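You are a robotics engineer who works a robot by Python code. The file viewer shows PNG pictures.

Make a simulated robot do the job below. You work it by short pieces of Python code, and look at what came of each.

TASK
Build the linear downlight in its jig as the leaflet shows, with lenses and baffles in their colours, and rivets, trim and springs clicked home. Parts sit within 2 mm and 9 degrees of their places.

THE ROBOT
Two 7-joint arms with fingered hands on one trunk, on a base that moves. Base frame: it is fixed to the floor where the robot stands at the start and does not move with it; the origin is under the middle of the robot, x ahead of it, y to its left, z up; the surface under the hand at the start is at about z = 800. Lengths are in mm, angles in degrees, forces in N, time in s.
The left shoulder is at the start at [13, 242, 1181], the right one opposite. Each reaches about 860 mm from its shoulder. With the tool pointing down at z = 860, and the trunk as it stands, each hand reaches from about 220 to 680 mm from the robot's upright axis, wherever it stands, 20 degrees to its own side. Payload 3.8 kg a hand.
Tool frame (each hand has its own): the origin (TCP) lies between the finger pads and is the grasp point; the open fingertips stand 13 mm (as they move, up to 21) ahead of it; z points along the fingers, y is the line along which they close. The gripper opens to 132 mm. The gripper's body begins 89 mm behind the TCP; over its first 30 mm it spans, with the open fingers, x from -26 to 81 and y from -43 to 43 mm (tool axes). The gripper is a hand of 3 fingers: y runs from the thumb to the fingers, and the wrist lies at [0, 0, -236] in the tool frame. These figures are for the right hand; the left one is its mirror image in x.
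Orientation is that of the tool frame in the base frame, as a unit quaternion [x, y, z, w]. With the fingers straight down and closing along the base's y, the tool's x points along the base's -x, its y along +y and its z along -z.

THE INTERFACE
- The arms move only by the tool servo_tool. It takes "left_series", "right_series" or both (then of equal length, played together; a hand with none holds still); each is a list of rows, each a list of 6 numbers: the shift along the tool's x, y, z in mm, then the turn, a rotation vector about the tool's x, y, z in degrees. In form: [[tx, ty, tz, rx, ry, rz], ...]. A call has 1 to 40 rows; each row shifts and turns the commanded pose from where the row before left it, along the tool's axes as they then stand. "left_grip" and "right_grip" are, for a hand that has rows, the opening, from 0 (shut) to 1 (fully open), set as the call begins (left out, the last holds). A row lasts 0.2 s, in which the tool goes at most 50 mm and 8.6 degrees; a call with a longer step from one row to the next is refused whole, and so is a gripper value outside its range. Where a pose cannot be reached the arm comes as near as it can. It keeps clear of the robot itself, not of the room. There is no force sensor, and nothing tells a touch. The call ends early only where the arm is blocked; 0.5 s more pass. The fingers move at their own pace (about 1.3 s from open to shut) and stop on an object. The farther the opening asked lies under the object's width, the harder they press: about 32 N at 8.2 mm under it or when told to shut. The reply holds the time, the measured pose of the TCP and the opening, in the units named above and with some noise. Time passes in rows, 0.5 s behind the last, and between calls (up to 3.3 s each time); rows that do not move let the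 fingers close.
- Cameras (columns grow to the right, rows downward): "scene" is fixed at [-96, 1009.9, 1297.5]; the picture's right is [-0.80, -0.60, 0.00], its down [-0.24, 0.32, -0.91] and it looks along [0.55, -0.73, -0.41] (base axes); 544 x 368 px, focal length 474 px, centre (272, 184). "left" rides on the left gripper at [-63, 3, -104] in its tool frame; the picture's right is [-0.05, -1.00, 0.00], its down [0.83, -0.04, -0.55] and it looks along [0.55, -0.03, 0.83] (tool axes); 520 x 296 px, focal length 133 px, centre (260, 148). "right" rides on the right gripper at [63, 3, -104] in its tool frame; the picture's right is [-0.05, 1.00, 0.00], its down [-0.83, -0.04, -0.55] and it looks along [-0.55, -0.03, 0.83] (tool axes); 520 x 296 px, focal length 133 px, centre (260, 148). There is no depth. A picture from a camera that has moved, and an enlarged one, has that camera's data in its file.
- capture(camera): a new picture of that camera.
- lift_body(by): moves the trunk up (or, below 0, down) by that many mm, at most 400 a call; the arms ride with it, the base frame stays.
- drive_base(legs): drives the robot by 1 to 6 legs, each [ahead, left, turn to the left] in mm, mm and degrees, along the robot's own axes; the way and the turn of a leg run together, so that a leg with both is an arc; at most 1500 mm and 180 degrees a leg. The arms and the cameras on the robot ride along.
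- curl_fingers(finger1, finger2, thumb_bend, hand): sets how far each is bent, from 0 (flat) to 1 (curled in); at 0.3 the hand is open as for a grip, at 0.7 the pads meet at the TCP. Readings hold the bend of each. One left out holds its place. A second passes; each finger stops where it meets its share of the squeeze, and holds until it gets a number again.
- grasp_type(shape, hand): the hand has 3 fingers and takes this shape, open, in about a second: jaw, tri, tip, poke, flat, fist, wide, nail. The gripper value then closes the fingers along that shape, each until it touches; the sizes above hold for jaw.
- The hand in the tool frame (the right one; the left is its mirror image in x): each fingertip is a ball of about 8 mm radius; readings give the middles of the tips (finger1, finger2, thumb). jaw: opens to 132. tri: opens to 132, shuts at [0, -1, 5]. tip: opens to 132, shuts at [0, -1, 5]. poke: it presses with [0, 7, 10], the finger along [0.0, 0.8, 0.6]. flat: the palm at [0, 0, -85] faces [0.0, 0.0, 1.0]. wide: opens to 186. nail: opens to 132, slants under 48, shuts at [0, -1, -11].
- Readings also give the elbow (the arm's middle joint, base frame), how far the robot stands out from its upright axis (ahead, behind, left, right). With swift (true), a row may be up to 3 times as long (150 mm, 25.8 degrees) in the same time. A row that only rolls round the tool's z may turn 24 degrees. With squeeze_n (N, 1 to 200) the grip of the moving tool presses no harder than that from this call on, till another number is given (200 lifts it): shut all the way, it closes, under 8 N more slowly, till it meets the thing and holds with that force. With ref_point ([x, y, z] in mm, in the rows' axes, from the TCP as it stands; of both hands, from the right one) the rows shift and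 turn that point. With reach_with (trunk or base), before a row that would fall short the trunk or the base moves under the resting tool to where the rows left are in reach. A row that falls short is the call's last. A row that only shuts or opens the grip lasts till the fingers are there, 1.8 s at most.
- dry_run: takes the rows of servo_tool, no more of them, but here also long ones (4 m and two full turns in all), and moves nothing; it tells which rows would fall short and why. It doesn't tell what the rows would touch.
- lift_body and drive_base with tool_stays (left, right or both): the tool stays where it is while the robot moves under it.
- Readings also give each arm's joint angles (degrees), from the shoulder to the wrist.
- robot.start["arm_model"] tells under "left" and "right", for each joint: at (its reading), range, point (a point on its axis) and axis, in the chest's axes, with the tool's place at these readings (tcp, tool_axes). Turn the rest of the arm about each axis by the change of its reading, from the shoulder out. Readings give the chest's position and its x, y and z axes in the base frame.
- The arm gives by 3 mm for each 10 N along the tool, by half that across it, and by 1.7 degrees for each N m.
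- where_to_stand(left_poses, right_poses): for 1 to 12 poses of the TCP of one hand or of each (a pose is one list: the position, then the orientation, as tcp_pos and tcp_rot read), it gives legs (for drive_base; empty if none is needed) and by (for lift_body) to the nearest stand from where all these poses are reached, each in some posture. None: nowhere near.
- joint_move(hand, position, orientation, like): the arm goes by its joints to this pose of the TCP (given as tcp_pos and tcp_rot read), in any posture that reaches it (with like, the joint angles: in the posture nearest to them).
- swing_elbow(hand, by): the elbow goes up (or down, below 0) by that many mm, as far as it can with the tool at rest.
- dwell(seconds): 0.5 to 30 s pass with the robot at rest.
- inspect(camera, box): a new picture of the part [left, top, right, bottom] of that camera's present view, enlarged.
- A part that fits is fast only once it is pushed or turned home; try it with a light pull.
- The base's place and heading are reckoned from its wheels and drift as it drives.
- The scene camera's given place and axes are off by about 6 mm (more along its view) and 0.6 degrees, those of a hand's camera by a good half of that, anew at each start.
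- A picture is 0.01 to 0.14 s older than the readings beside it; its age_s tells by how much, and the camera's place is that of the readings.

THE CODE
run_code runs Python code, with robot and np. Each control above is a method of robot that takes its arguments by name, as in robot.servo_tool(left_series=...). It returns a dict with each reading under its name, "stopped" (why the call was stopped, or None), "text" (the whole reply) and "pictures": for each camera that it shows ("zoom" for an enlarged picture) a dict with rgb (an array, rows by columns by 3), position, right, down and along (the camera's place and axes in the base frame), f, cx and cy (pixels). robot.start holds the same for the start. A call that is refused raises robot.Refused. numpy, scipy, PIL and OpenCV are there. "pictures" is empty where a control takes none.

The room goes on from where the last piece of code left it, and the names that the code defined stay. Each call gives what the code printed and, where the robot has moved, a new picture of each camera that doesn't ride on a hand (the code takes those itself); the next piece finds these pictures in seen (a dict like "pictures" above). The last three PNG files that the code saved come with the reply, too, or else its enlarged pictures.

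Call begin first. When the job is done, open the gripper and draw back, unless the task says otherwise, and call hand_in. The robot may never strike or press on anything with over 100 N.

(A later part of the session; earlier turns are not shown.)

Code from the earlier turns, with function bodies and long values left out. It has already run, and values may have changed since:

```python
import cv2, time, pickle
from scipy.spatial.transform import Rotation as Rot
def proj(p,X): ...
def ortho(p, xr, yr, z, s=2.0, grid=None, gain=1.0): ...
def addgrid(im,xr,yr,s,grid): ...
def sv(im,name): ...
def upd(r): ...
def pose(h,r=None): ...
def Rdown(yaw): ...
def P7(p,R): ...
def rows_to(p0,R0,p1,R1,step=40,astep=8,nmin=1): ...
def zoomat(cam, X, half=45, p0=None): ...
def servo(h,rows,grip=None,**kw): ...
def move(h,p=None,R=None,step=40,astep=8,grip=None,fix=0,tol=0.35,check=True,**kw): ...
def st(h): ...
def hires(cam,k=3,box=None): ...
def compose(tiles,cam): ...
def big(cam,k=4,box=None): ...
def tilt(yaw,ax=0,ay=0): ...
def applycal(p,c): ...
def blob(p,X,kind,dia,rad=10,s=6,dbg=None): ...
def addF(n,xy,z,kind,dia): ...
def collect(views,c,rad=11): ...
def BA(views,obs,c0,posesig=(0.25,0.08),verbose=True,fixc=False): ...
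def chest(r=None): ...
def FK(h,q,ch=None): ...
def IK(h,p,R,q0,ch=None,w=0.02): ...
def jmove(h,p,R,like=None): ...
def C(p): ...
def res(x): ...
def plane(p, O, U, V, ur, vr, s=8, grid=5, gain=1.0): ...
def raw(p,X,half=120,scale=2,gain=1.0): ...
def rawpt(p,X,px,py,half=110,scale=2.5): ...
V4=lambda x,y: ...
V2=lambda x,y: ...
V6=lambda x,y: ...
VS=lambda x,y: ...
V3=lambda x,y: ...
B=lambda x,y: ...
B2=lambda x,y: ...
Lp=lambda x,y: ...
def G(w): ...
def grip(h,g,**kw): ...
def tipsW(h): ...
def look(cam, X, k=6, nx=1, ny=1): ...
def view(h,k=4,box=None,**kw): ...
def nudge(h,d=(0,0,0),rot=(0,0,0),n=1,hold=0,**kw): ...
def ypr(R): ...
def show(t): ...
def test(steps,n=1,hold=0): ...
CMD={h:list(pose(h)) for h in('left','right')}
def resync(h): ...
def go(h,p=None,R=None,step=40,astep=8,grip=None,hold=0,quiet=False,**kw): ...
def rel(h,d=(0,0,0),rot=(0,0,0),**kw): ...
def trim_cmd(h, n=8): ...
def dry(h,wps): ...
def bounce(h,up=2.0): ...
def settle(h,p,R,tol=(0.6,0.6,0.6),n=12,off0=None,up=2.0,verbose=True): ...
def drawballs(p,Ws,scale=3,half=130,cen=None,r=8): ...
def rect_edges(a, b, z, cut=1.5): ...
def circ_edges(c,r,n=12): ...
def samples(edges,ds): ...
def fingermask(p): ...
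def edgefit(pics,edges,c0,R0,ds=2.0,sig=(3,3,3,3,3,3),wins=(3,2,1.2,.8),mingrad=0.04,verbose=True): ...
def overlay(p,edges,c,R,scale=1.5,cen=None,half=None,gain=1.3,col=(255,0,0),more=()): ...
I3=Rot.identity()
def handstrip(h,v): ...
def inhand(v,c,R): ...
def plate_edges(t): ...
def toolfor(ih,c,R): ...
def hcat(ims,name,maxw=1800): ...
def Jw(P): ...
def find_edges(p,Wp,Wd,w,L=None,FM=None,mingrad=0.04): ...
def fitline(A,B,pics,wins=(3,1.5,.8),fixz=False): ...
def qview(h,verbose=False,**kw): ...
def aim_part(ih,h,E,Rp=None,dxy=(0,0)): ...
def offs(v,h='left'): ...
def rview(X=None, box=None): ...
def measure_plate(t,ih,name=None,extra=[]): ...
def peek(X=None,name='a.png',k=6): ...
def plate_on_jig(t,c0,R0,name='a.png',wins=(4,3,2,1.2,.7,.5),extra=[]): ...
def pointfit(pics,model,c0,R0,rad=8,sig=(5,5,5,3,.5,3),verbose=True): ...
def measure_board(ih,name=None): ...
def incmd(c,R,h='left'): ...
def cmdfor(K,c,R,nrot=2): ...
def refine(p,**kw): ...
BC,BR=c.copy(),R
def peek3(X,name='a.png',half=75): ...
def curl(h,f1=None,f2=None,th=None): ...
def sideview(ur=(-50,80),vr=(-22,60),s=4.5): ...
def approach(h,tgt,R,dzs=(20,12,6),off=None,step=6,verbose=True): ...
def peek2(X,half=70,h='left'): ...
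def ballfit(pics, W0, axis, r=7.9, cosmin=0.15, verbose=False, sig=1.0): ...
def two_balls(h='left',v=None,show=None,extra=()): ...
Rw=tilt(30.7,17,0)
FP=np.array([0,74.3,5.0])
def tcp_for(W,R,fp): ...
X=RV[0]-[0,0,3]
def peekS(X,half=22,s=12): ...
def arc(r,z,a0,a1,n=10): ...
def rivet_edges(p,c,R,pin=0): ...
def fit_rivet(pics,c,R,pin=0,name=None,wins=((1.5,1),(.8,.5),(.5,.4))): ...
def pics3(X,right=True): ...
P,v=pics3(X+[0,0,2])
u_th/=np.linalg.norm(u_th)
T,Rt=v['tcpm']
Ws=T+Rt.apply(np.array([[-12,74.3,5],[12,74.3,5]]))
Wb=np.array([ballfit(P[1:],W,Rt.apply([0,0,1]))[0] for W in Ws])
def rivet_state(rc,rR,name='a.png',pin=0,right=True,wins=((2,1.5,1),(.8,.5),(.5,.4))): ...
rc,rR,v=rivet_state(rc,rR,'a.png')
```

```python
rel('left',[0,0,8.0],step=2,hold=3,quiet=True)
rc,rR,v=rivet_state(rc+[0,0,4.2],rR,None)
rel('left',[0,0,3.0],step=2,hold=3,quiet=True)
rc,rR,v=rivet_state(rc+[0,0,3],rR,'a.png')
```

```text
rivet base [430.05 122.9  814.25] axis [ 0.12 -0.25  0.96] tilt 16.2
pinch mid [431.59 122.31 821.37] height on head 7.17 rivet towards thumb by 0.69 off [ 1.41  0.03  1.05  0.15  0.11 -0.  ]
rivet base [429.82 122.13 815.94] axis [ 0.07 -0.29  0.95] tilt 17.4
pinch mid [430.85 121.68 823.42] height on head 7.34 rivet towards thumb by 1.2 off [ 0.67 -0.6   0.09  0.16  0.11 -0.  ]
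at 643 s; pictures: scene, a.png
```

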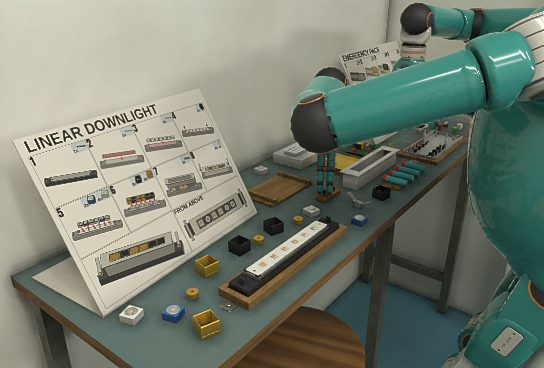

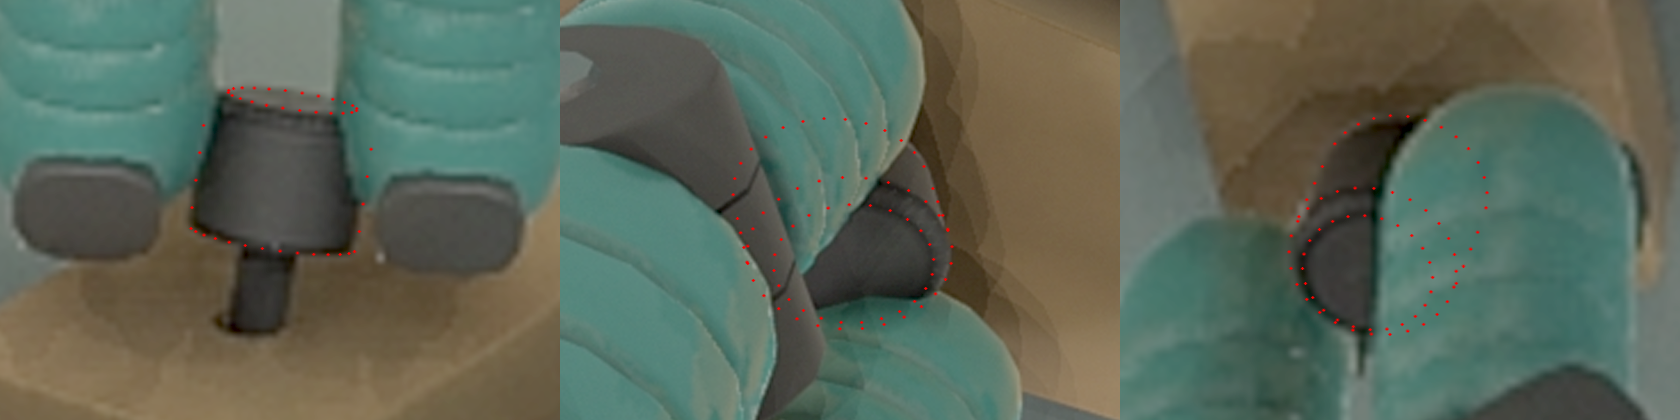

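```python
rel('left',[-1.0,3.3,0],step=1,hold=3,quiet=True)
rc,rR,v=rivet_state(rc+[-.2,1.8,0.2],Rot.from_rotvec(np.cross([0,0,1],u_th)*4,degrees=True),'a.png',pin=4)
```

```text
rivet base [430.11 124.26 816.05] axis [ 0.   -0.09  1.  ] tilt 4.9
pinch mid [430.66 125.71 823.8 ] height on head 7.61 rivet towards thumb by 1.53 off [1.5  0.14 0.5  0.13 0.12 0.01]
at 646 s; pictures: scene, a.png
```

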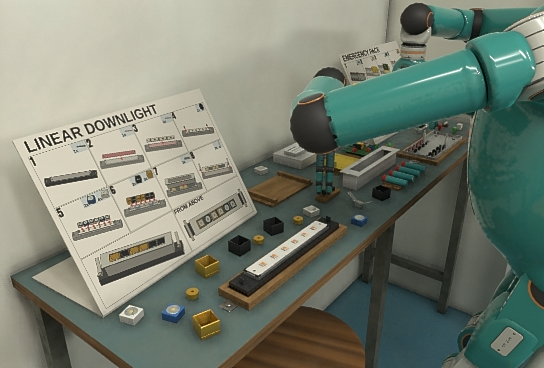

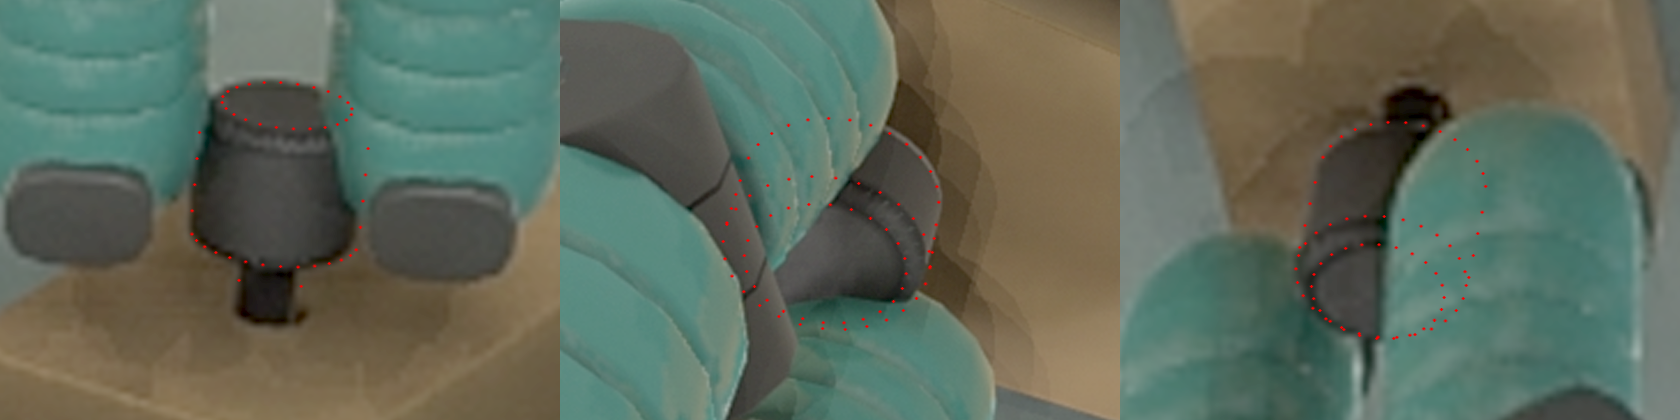

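```python
rel('left',[-.3,-.3,3.0],step=1.5,hold=3,quiet=True); i0=peekS(X+[0,0,3])
upd(robot.dwell(seconds=6)); i1=peekS(X+[0,0,3])
rel('left',[0,0,1.5],step=1.5,hold=3,quiet=True); upd(robot.dwell(seconds=6)); i2=peekS(X+[0,0,3])
hcat([i0,i1,i2],'b.png')
rc,rR,v=rivet_state(rc+[-.1,0,4.5],I3,'a.png',pin=6)
```

```text
rivet base [429.21 123.8  819.83] axis [ 0.01 -0.09  1.  ] tilt 5.3
pinch mid [429.76 125.1  827.53] height on head 7.55 rivet towards thumb by 1.49 off [ 0.88 -0.16 -0.26  0.13  0.09  0.01]
at 661 s; pictures: scene, b.png, a.png
```

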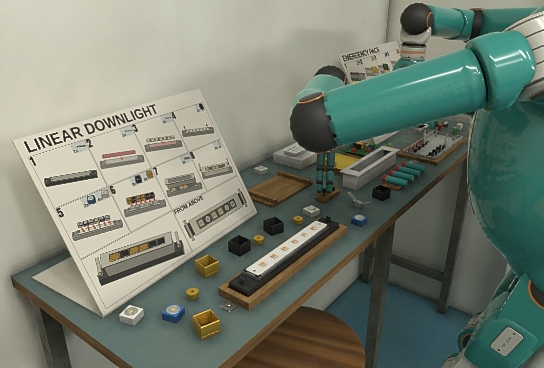

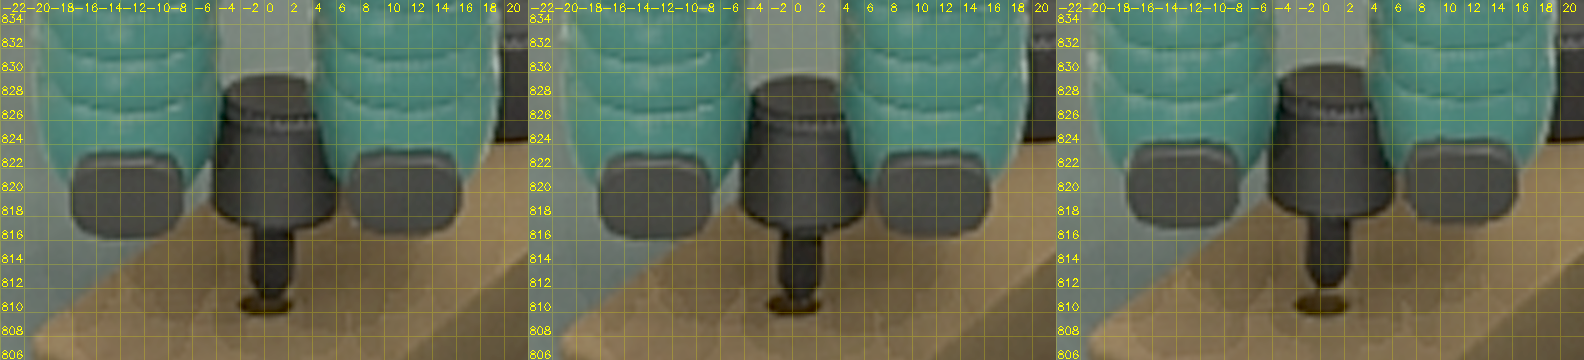

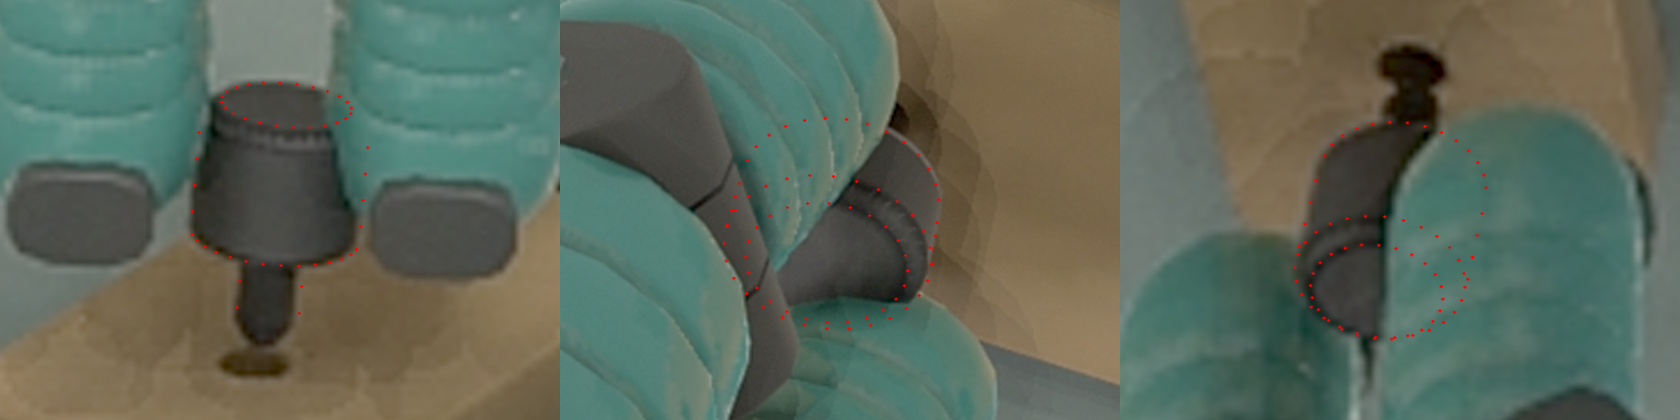

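```python
HOLE=[BC+BR.apply([0,103.4,0]),BC+BR.apply([0,-103.4,0])]; print(HOLE)
def rivet_edges(p,c,R,pin=0):
    d=R.inv().apply(np.array(p['position'])-c); a=np.degrees(np.arctan2(d[1],d[0])); el=np.arctan2(d[2],np.hypot(d[0],d[1])); r=5.3
    E=arc(r,0,a-85,a+85,14)+arc(4.1,9,a-180,a+180,24)
    if el>np.radians(40): E+=arc(r,7.8,a-180,a+180,28)
    z0=-4.9*np.tan(el)-.5
    for s in(90,-90):
        x,y=np.cos(np.radians(a+s)),np.sin(np.radians(a+s)); E.append(((r*x,r*y,.3),(r*x,r*y,7.5)))
        if pin and z0>-min(pin,6.2)+.6: E.append(((1.85*x,1.85*y,z0),(1.85*x,1.85*y,-min(pin,6.2))))
        if pin>=8 and z0>-7: E.append(((1.8*x,1.8*y,-6.4),(1.1*x,1.1*y,-7.9)))
    if pin>=8 and z0>-8.5: E+=arc(1.0,-8,a-70,a+70,4)
    return E
rin=CMD['left'][1].inv().apply(rc-CMD['left'][0])
def cmd_for_base(b,R=None):
    R=R or CMD['left'][1]; return np.array(b)-R.apply(rin)
print(dry('left',[(cmd_for_base(HOLE[1]+[0,0,40]),Rw),(cmd_for_base(HOLE[1]+[0,0,2]),Rw)]))
rel('left',(0,0,45),step=6)
go('left',cmd_for_base(HOLE[1]+[0,0,32]),step=12)
go('left',cmd_for_base(HOLE[1]+[0,0,16]),step=5,hold=2)
go('right',(310,-20,950),tilt(90),grip=G(50)); go('right',(300,120,900),tilt(90),step=20,hold=2); st('right')
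rc,rR,v=rivet_state(HOLE[1]+[0,0,16],I3,'a.png',pin=8)
print('tip rel hole',rc+rR.apply([0,0,-8])-HOLE[1])
```

```text
[array([339.48, 492.12, 835.24]), array([340.29, 285.32, 835.19])]
every row is in reach
go: off by [-3.6 -1.2  0.7] [ 0.    0.   -0.08]
right [296.4 118.8 900.7] yaw/pitch/roll [89.92  0.   -0.  ] gap 48.4 J [86.2, 10.3, -71.7, 98.2, 77.3, -94.2, -76.9] tips [[11.3, 33.9, 5.9], [-11.8, 32.7, 5.3], [-0.3, -33.9, 4.1]]
rivet base [340.05 284.65 851.1 ] axis [-0.05 -0.01  1.  ] tilt 2.7
pinch mid [339.38 287.68 859.61] height on head 8.51 rivet towards thumb by 2.82 off [-0.56  0.88  0.41  0.16  0.13  0.  ]
tip rel hole [ 0.12 -0.59  7.92]
at 672 s; pictures: scene, a.png
```

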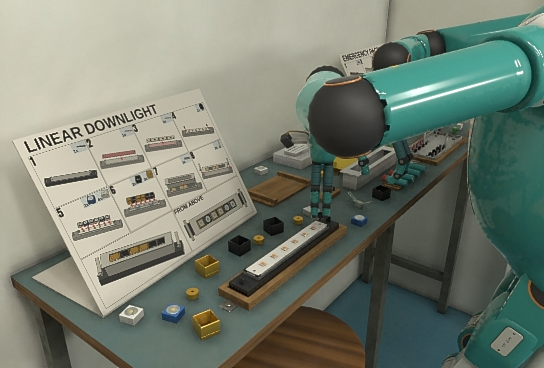

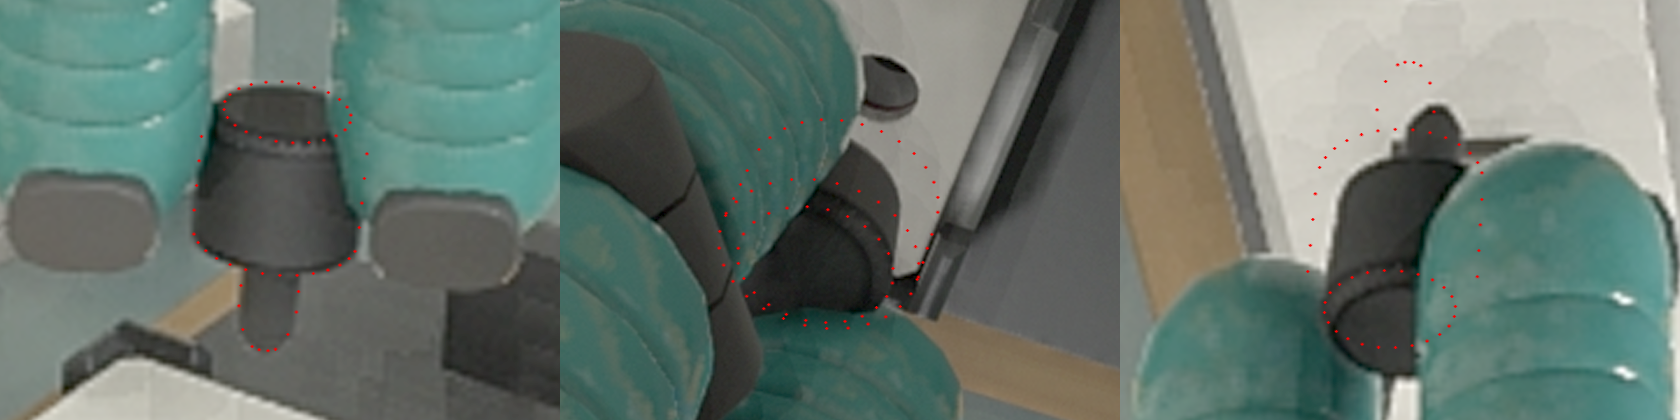

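```python
def edgescore(pics,ed,c,R,ds=.5,tol=.3):
    sc=[]
    for i,p in enumerate(pics):
        if '_L' not in p: p['_L']=np.log(cv2.GaussianBlur(np.asarray(p['rgb']).astype(np.float32),(0,0),0.7)+12); p['_FM']=fingermask(p)
        P,D=samples(ed[i],ds); Wp=c+R.apply(P); j,U,N,ppm=find_edges(p,Wp,R.apply(D),.5,p['_L'],p['_FM'],mingrad=.06)
        r=((proj(p,Wp[j])[0]-U)*N).sum(1)/ppm if len(j) else np.zeros(0); sc.append(float(np.exp(-.5*(r/tol*1.5)**2).sum()))
    return sc
def fit_rivet(pics,c,R,pin=0,name=None,wins=None,starts=(-4,-2,0,2,4),tilts=(0,)):
    d=c-np.array(pics[0]['position']); d/=np.linalg.norm(d); U=np.cross(d,[0,0,1]); U/=np.linalg.norm(U); best=None
    for s in starts:
      for t in tilts:
        c1=c+s*d; R1=Rot.from_rotvec(U*t,degrees=True)*R
        for w in ((1.5,1),(.8,.5),(.5,.4)):
            ed={i:rivet_edges(p,c1,R1,pin) for i,p in enumerate(pics)}
            c1,R1=edgefit(pics,ed,c1,R1,ds=.5,sig=(2,2,2,10,10,.1),wins=w,verbose=False,mingrad=.03)
        sc=edgescore(pics,ed,c1,R1)
        if best is None or sum(sc)>sum(best[0]): best=(sc,c1,R1,ed)
    sc,c,R,ed=best
    ax=R.apply([0,0,1]); print('rivet base',c,'axis',ax,'tilt',np.degrees(np.arccos(ax[2])).round(1),'score',np.round(sc))
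    if name:
        ims=[]
        for i,p in enumerate(pics):
            half=18*p['f']/proj(p,c)[1]; ims.append(overlay(p,ed[i],c,R,280/half,cen=c-ax*1,half=half,gain=1.5))
        hcat(ims,name)
    return c,R
P,v=pics3(rc)
rc,rR=fit_rivet(P,rc,I3,8,'a.png',tilts=(-10,0,10))
print('tip rel hole',rc+rR.apply([0,0,-8])-HOLE[1])
```

```text
rivet base [338.92 286.72 852.  ] axis [ 0.03 -0.12  0.99] tilt 7.2 score [58. 53. 35.]
tip rel hole [-1.62  2.37  8.88]
at 673 s; pictures: scene, a.png
```

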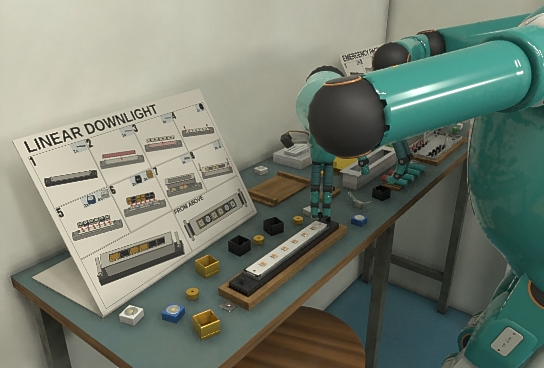

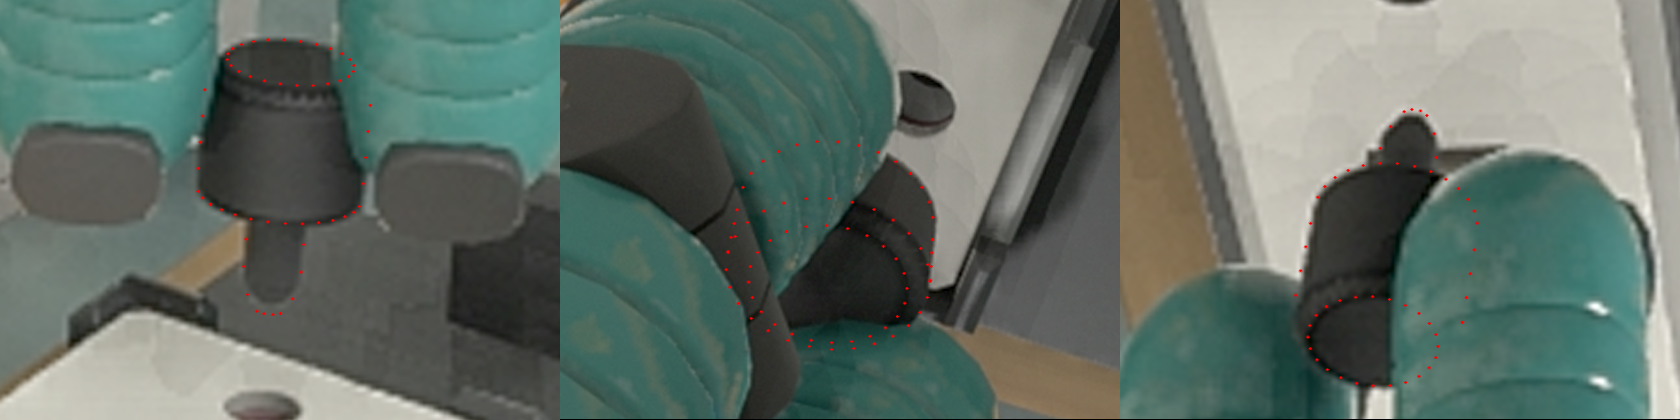

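```python
def move_part(c,R,c2,R2,h='left',**kw):
    # move the hand so that the held part goes from (c,R) to (c2,R2)
    dR=R2*R.inv(); T,Rt=CMD[h]; return go(h,np.array(c2)+dR.apply(T-c),dR*Rt,**kw)
def upright(R,f=1.0):
    ax=R.apply([0,0,1]); w=np.cross(ax,[0,0,1]); return Rot.from_rotvec(w*f)*R
PL=7.5
def rivet_to(rc,rR,H,dz,f=1.0,name='a.png',step=2,right=True):
    R2=upright(rR,f); c2=H+[0,0,dz]+R2.apply([0,0,PL])
    move_part(rc,rR,c2,R2,step=step,astep=2,hold=3,quiet=True)
    P,v=pics3(c2,right); rc,rR=fit_rivet(P,c2,R2,8,name,starts=(-2,0,2),tilts=(-5,5))
    print('tip rel hole',rc+rR.apply([0,0,-PL])-H,'off',offs(v)); return rc,rR
rc,rR=rivet_to(rc,rR,HOLE[1],5,.8,None)
rc,rR=rivet_to(rc,rR,HOLE[1],1.8,.5)
```

```text
rivet base [341.36 284.54 847.85] axis [ 0.01 -0.06  1.  ] tilt 3.4 score [53. 47. 40.]
tip rel hole [ 1.03 -0.34  5.18] off [0.61 0.17 0.39 0.22 0.13 0.05]
rivet base [340.13 285.91 844.89] axis [ 0.02 -0.03  1.  ] tilt 1.9 score [51. 48. 46.]
tip rel hole [-0.3   0.81  2.2 ] off [0.51 0.85 0.53 0.37 0.18 0.05]
at 678 s; pictures: scene, a.png
```

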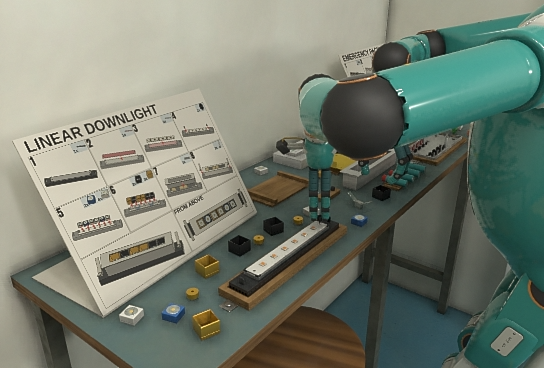

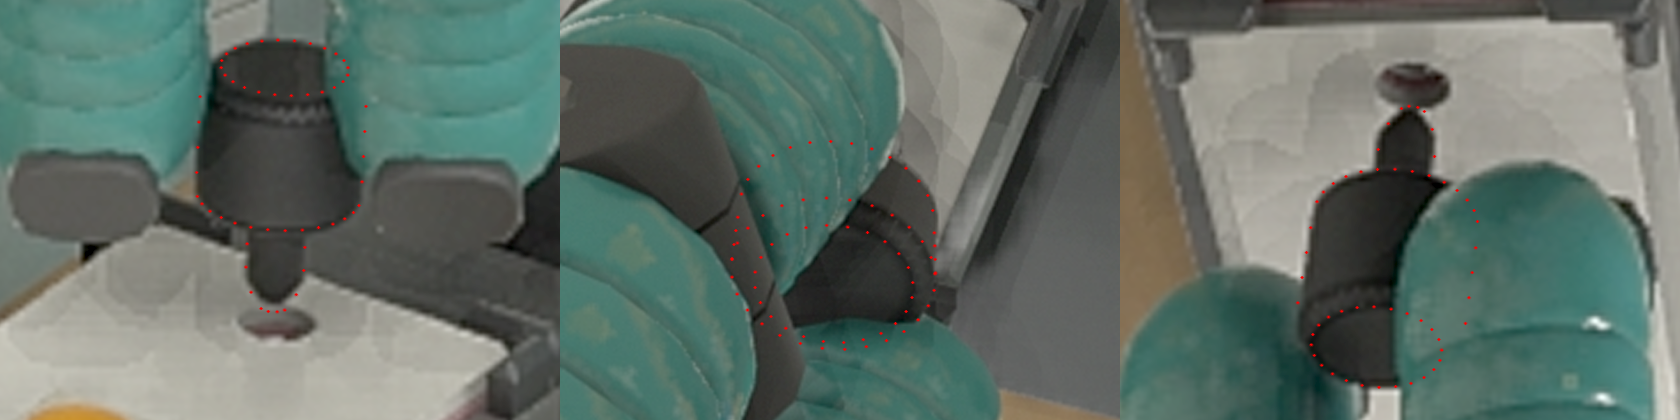

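```python
def rivet_look(rc,rR,H,name='a.png',pin=4,right=True):
    P,v=pics3(rc,right); rc,rR=fit_rivet(P,rc,rR,pin,name,starts=(-1.5,0,1.5),tilts=(0,))
    T,Rt=v['tcpm']; m=T+Rt.apply(FP)
    print('base rel hole',rc-H,'tip',rc+rR.apply([0,0,-PL])-H,'pinch in rivet',rR.inv().apply(m-rc),'off',offs(v)); return rc,rR
rel('left',(0.1,-.6,-1),step=1,hold=1); rel('left',(0,0,-3.2),step=1,hold=3)
rc,rR=rivet_look(rc+[.1,-.6,-4.2],rR,HOLE[1],'b.png')
if np.linalg.norm((rc+rR.apply([0,0,-PL])-HOLE[1])[:2])<1.2:
    rel('left',(0,0,-3),step=1,hold=3)
    rc,rR=rivet_look(rc+[0,0,-3],rR,HOLE[1],'a.png',pin=0)
```

```text
rivet base [340.68 284.8  840.97] axis [ 0.03 -0.01  1.  ] tilt 1.9 score [41. 46. 30.]
base rel hole [ 0.38 -0.52  5.78] tip [ 0.14 -0.46 -1.71] pinch in rivet [0.25 1.8  7.45] off [1.06 0.36 0.9  0.38 0.2  0.04]
rivet base [340.28 285.25 837.45] axis [ 0.1  -0.05  0.99] tilt 6.3 score [40. 44. 34.]
base rel hole [-0.01 -0.07  2.27] tip [-0.73  0.34 -5.19] pinch in rivet [0.18 1.68 7.47] off [1.06 0.34 0.44 0.39 0.18 0.03]
at 683 s; pictures: scene, b.png, a.png
```

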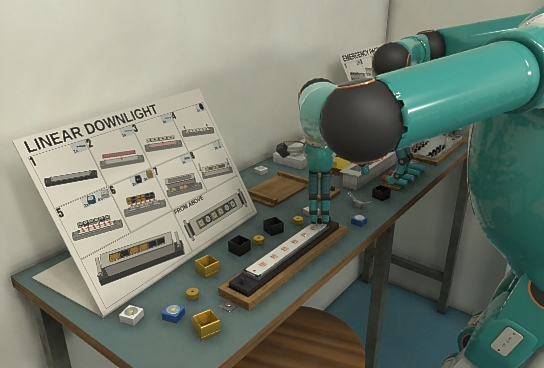

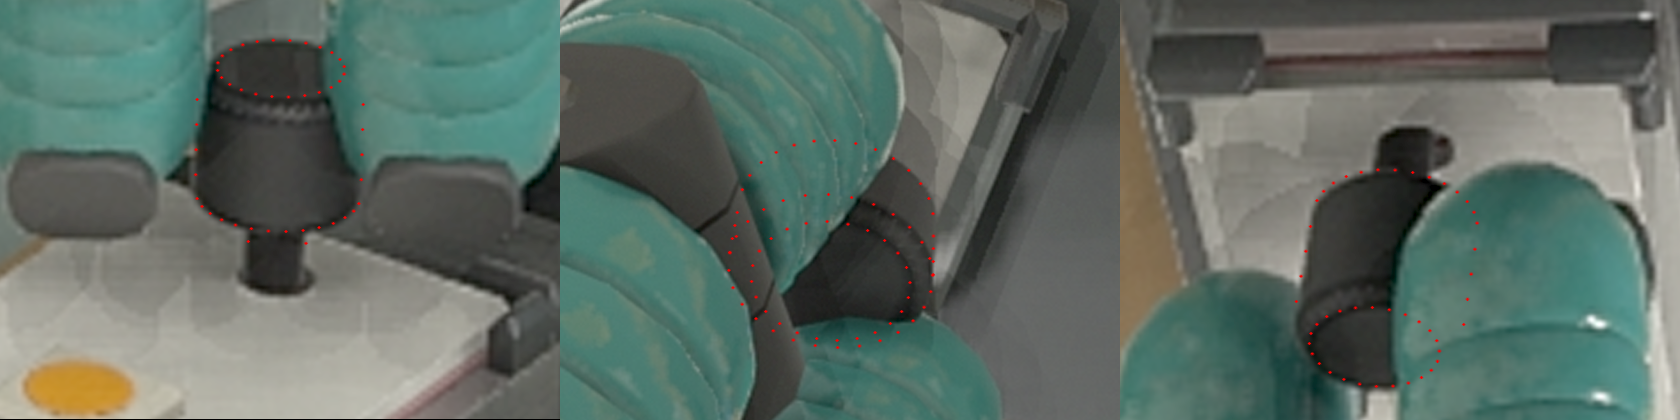

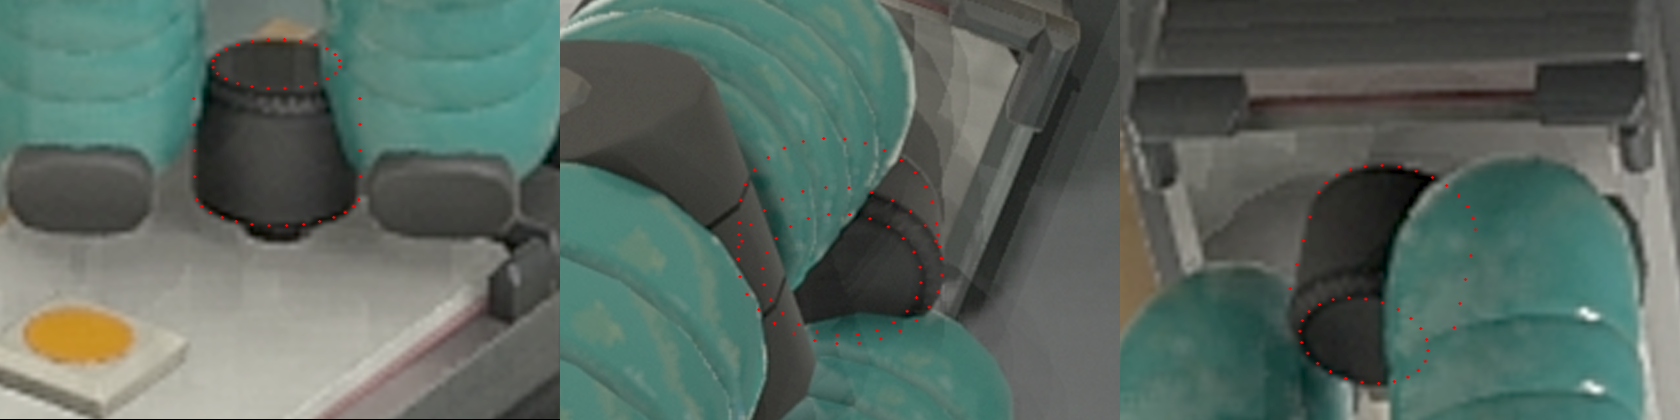

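```python
rel('left',(-.6,.3,-2),step=1,hold=3,quiet=True)
rc,rR=rivet_look(rc+[0,0,-1.2],I3,HOLE[1],'b.png',pin=0)
rel('left',-u_th*4+[0,0,.5],step=1,hold=2,quiet=True); i1=peekS(HOLE[1]+[0,0,6])
rel('left',-u_th*3.5+[0,0,1.5],step=1,hold=2,quiet=True); i2=peekS(HOLE[1]+[0,0,6])
rel('left',-u_th*4+[0,0,12],step=3,hold=2,quiet=True); i3=peekS(HOLE[1]+[0,0,6])
hcat([i1,i2,i3],'a.png')
```

```text
rivet base [339.58 284.96 835.35] axis [ 0.08 -0.02  1.  ] tilt 4.5 score [47. 37. 40.]
base rel hole [-0.71 -0.36  0.16] tip [-1.28 -0.21 -7.31] pinch in rivet [0.25 1.69 8.41] off [0.94 0.05 1.33 0.33 0.12 0.06]
at 690 s; pictures: scene, b.png, a.png
```

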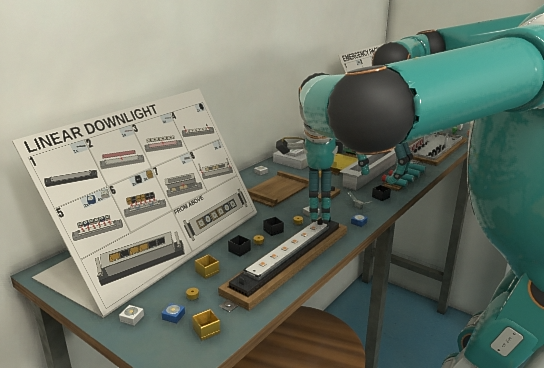

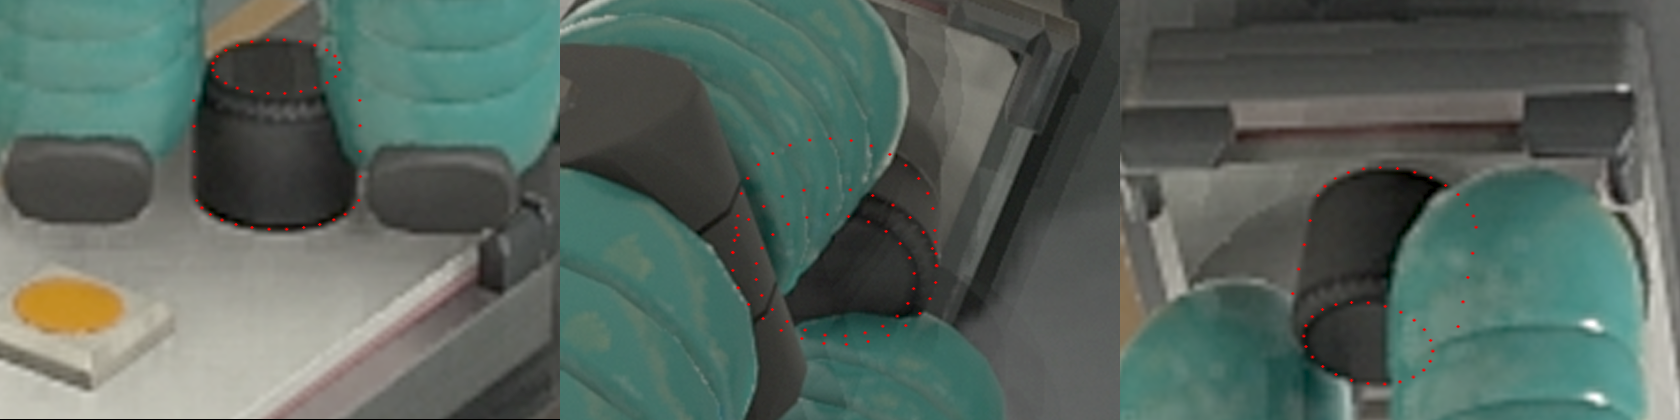

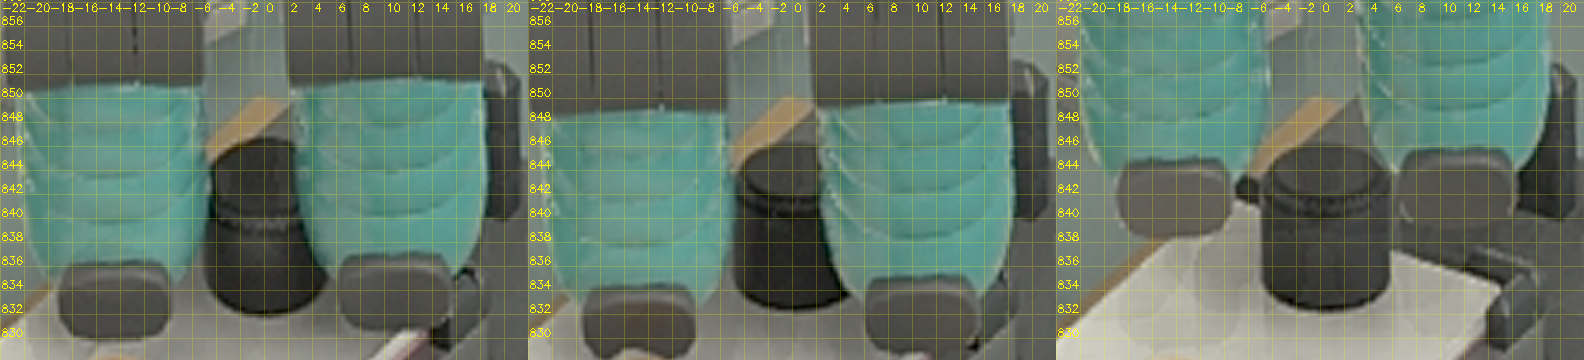

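```python
def press_with_finger(Xtop,R,depth,fp=np.array([-12,74.3,5.0]),show='a.png',off=None,h='left',look_c=None):
    # ball of one finger over Xtop, then down by depth beyond first contact
    o=np.zeros(3) if off is None else off
    W=np.array(Xtop,float)+[0,0,8.0]; E=[]
    for dz in (10,4):
        go(h,tcp_for(W+[0,0,dz],R,fp)-o,R,step=6,hold=3,quiet=True); v=qview(h); E.append(offs(v,h)); o=np.mean(E,0)[:3]
    ims=[peekS(look_c if look_c is not None else Xtop)]
    for d in (depth*.5,depth):
        go(h,tcp_for(W-[0,0,d],R,fp)-o,R,step=1.5,hold=4,quiet=True); v=qview(h); print('press',d,offs(v,h)-np.mean(E,0)); ims.append(peekS(look_c if look_c is not None else Xtop))
    go(h,tcp_for(W+[0,0,12],R,fp)-o,R,step=3,hold=2,quiet=True)
    if show: hcat(ims,show)
rel('left',(0,0,10),step=5)
press_with_finger(HOLE[1]+[0,0,9],Rw,9,off=np.array([.7,.3,.5]),look_c=HOLE[1]+[0,0,8])
rc,rR=rivet_look(HOLE[1],I3,HOLE[1],'b.png',pin=0)
```

```text
press 4.5 [ 0.16  0.    1.18  0.52  0.15 -0.02]
press 9 [ 0.45 -0.05  4.08  1.27  0.25  0.03]
rivet base [340.   285.25 835.59] axis [ 0.01 -0.01  1.  ] tilt 1.0 score [82. 69. 90.]
base rel hole [-0.29 -0.07  0.4 ] tip [-0.39  0.01 -7.1 ] pinch in rivet [-9.77 -5.28 28.3 ] off [1.6  0.88 0.43 0.13 0.15 0.14]
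at 703 s; pictures: scene, a.png, b.png
```

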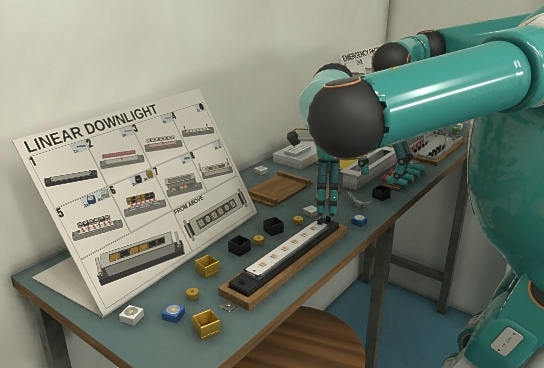

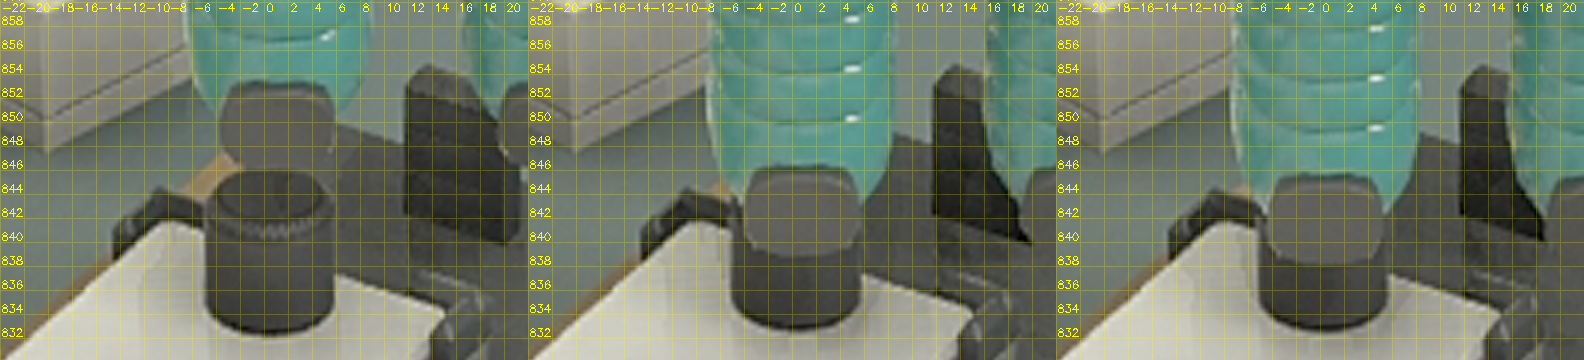

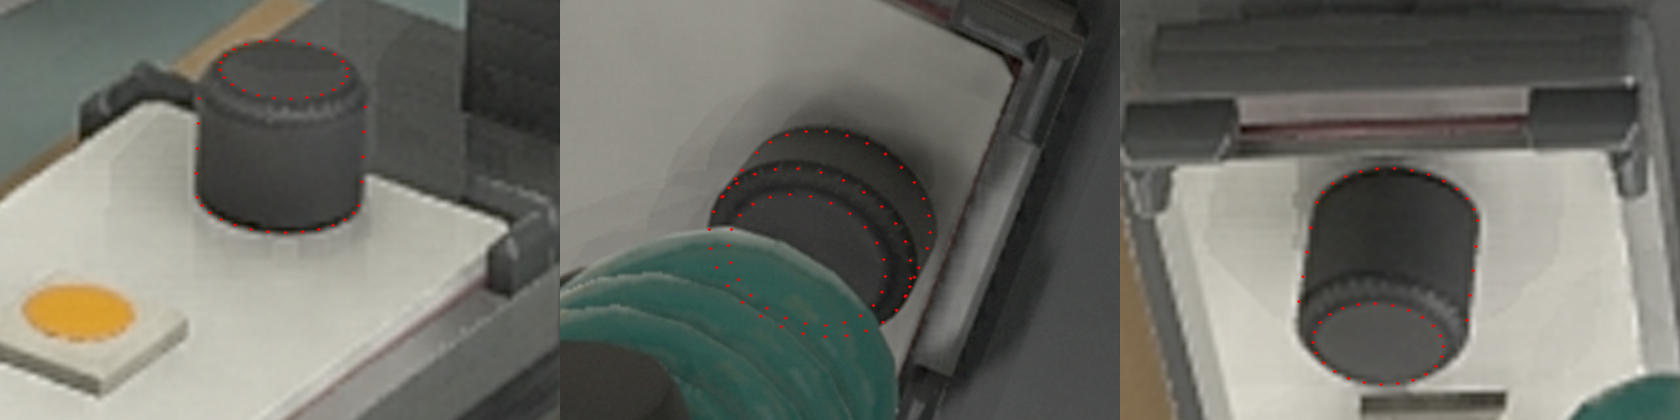

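```python
fp1=np.array([-12,74.3,5.0]); o=np.array([1.0,.5,.5]); Ux=Rw.apply([1,0,0]); Ux[2]=0; Ux/=np.linalg.norm(Ux); print(Ux)
RC1=np.array([340.0,285.3,835.4])
# finger 1 beside the head, on the side where finger 2 is farther out; then push 3 mm into it
W=RC1+Ux*16+[0,0,11.0]
go('left',tcp_for(W+[0,0,12],Rw,fp1)-o,Rw,step=6); go('left',tcp_for(W,Rw,fp1)-o,Rw,step=4,hold=2); i0=peekS(RC1+[0,0,8])
rel('left',-Ux*5.5,step=1,hold=3,quiet=True); i1=peekS(RC1+[0,0,8]); v=qview('left'); print(offs(v))
rel('left',Ux*5.5,step=2,hold=1); rel('left',(0,0,25),step=8); i2=peekS(RC1+[0,0,8])
hcat([i0,i1,i2],'a.png')
```

```text
[-0.86 -0.51  0.  ]
[ 0.46 -0.7   0.42  0.11  0.2   0.16]
at 709 s; pictures: scene, a.png
```

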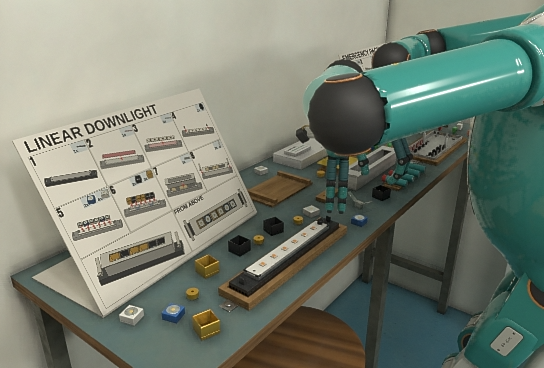

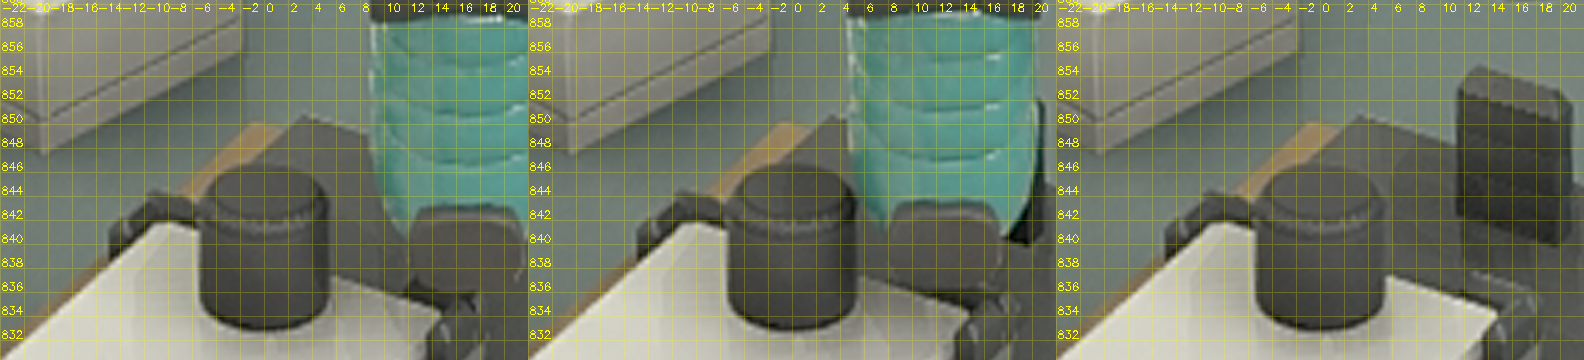

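```python
go('right',(310,0,940),step=25); go('right',(350,-130,960),tilt(90),grip=1.0)
R2c=np.array([430.2,84.3,810.7]); X=R2c+[0,0,5]
go('left',tcp_for((380,200,900),Rw,FP),Rw); go('left',tcp_for((430.2,84.3,880),Rw,FP),Rw)
E=[]; o=np.array([1,.3,.7])
for z in (845,835,828):
    go('left',tcp_for((430.2,84.3,z),Rw,FP)-o,Rw,step=12,hold=3,quiet=True); v=view('left',4,verbose=False); E.append(offs(v)); o=np.mean(E,0)[:3]; print(E[-1],v['nlm'])
ims=[peekS(X)]
def rivet_state(rc,rR,name='a.png',pin=0,right=True,tilts=(0,)):
    P,v=pics3(rc+[0,0,2],right)
    rc,rR=fit_rivet(P,rc,rR,pin,name,starts=(-1.5,0,1.5),tilts=tilts)
    T,Rt=v['tcpm']; m=T+Rt.apply(FP); e=rR.inv().apply(m-rc); ut=Rt.apply([0,-1,0]); ut[2]=0; ut/=np.linalg.norm(ut)
    print('pinch mid',m,'height on head',e[2].round(2),'rivet towards thumb by',(-np.dot(rR.apply([e[0],e[1],0]),ut)).round(2),'off',offs(v))
    return rc,rR,v
rc,rR=R2c.copy(),I3
for z,u in ((822,.5),(817,.8),(812,1.2)):
    go('left',tcp_for((430.2,84.3,z),Rw,FP)-o+u_th*u,Rw,step=1.5,hold=3,quiet=True); ims.append(peekS(X))
    rc,rR,v=rivet_state(R2c,I3,'b.png' if z==812 else None)
hcat(ims,'a.png')
```

```text
[ 1.21  1.69  0.07  0.17 -0.02  0.15] 3
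[ 0.99  1.31  0.23  0.19 -0.01  0.14] 3
[ 1.68  1.68  1.29  0.21 -0.01  0.14] 3
rivet base [429.79  83.68 810.61] axis [-0.02  0.    1.  ] tilt 1.0 score [60. 52. 46.]
pinch mid [429.64  83.84 822.99] height on head 12.37 rivet towards thumb by 0.07 off [ 0.53  1.46  1.27  0.27 -0.05  0.07]
rivet base [430.25  83.38 810.47] axis [-0.07  0.01  1.  ] tilt 4.0 score [44. 58. 30.]
pinch mid [430.1   83.7  819.11] height on head 8.63 rivet towards thumb by 0.01 off [1.06 1.47 1.85 0.58 0.29 0.14]
rivet base [430.16  83.47 810.33] axis [-0.02 -0.02  1.  ] tilt 1.6 score [39. 63. 29.]
pinch mid [430.09  83.72 818.02] height on head 7.69 rivet towards thumb by 0.29 off [0.93 1.56 5.   1.11 0.62 0.08]
at 727 s; pictures: scene, b.png, a.png
```

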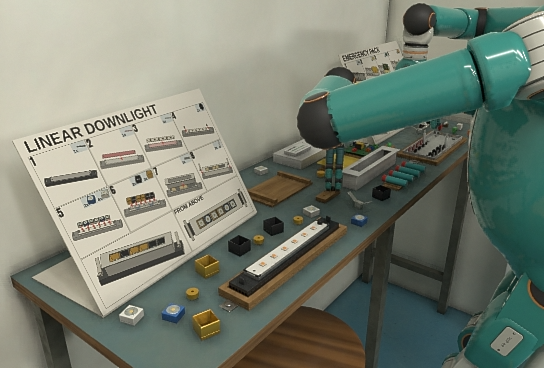

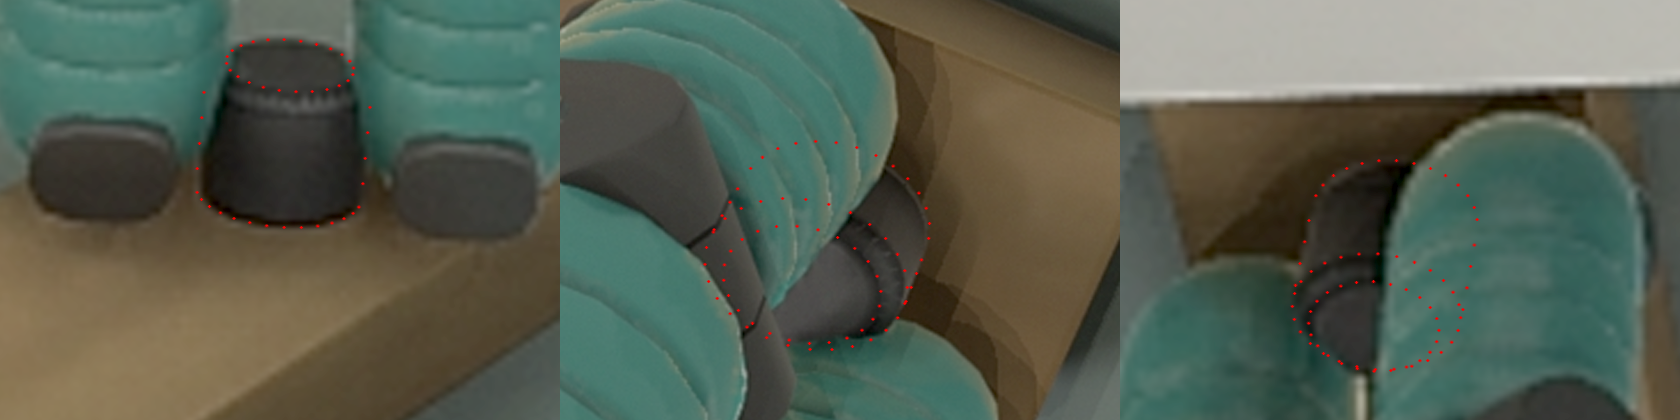

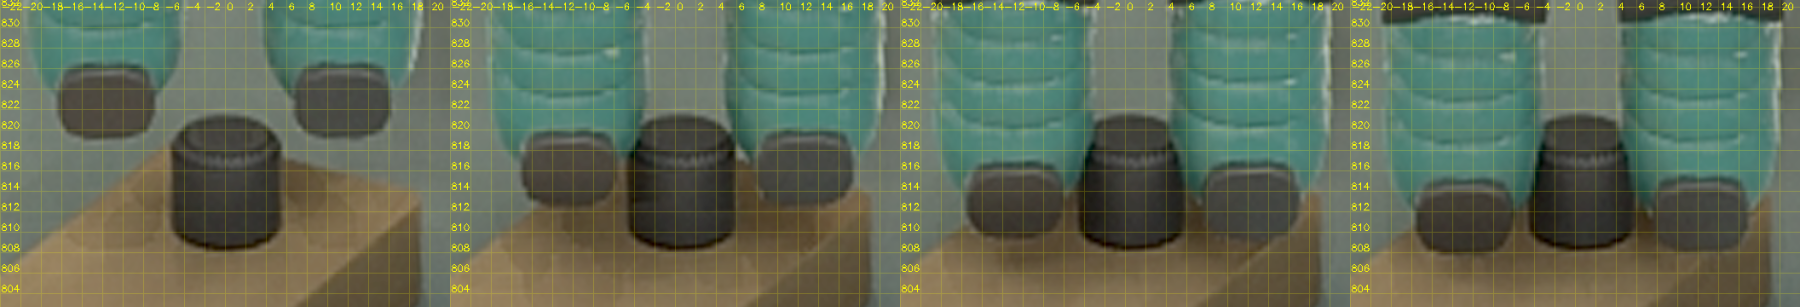

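```python
ims=[]
for z,u in ((817.5,.5),(821,.3),(824,.3)):
    go('left',tcp_for((430.2,84.3,z),Rw,FP)-o+u_th*u,Rw,step=2,hold=3,quiet=True); ims.append(peekS(X))
    rc,rR,v=rivet_state(np.array([430.2,83.8,max(810.6,z-7.4)]),rR,'b.png' if z==824 else None,pin=4 if z==824 else 0)
upd(robot.dwell(seconds=4)); ims.append(peekS(X))
hcat(ims,'a.png')
```

```text
rivet base [430.76  83.6  810.44] axis [-0.03 -0.03  1.  ] tilt 2.4 score [41. 54. 33.]
pinch mid [430.55  83.96 818.59] height on head 8.14 rivet towards thumb by 0.47 off [1.54 1.54 1.15 0.37 0.11 0.1 ]
rivet base [430.52  83.37 812.  ] axis [-0.06  0.02  1.  ] tilt 3.5 score [42. 58. 33.]
pinch mid [430.26  83.8  820.66] height on head 8.67 rivet towards thumb by 0.09 off [ 1.38  1.35  0.03  0.16 -0.    0.17]
rivet base [430.07  84.35 814.76] axis [-0.09 -0.05  0.99] tilt 5.8 score [43. 68. 31.]
pinch mid [429.75  84.31 823.9 ] height on head 9.13 rivet towards thumb by 0.1 off [ 0.83  1.82  0.22  0.23 -0.04  0.15]
at 740 s; pictures: scene, b.png, a.png
```

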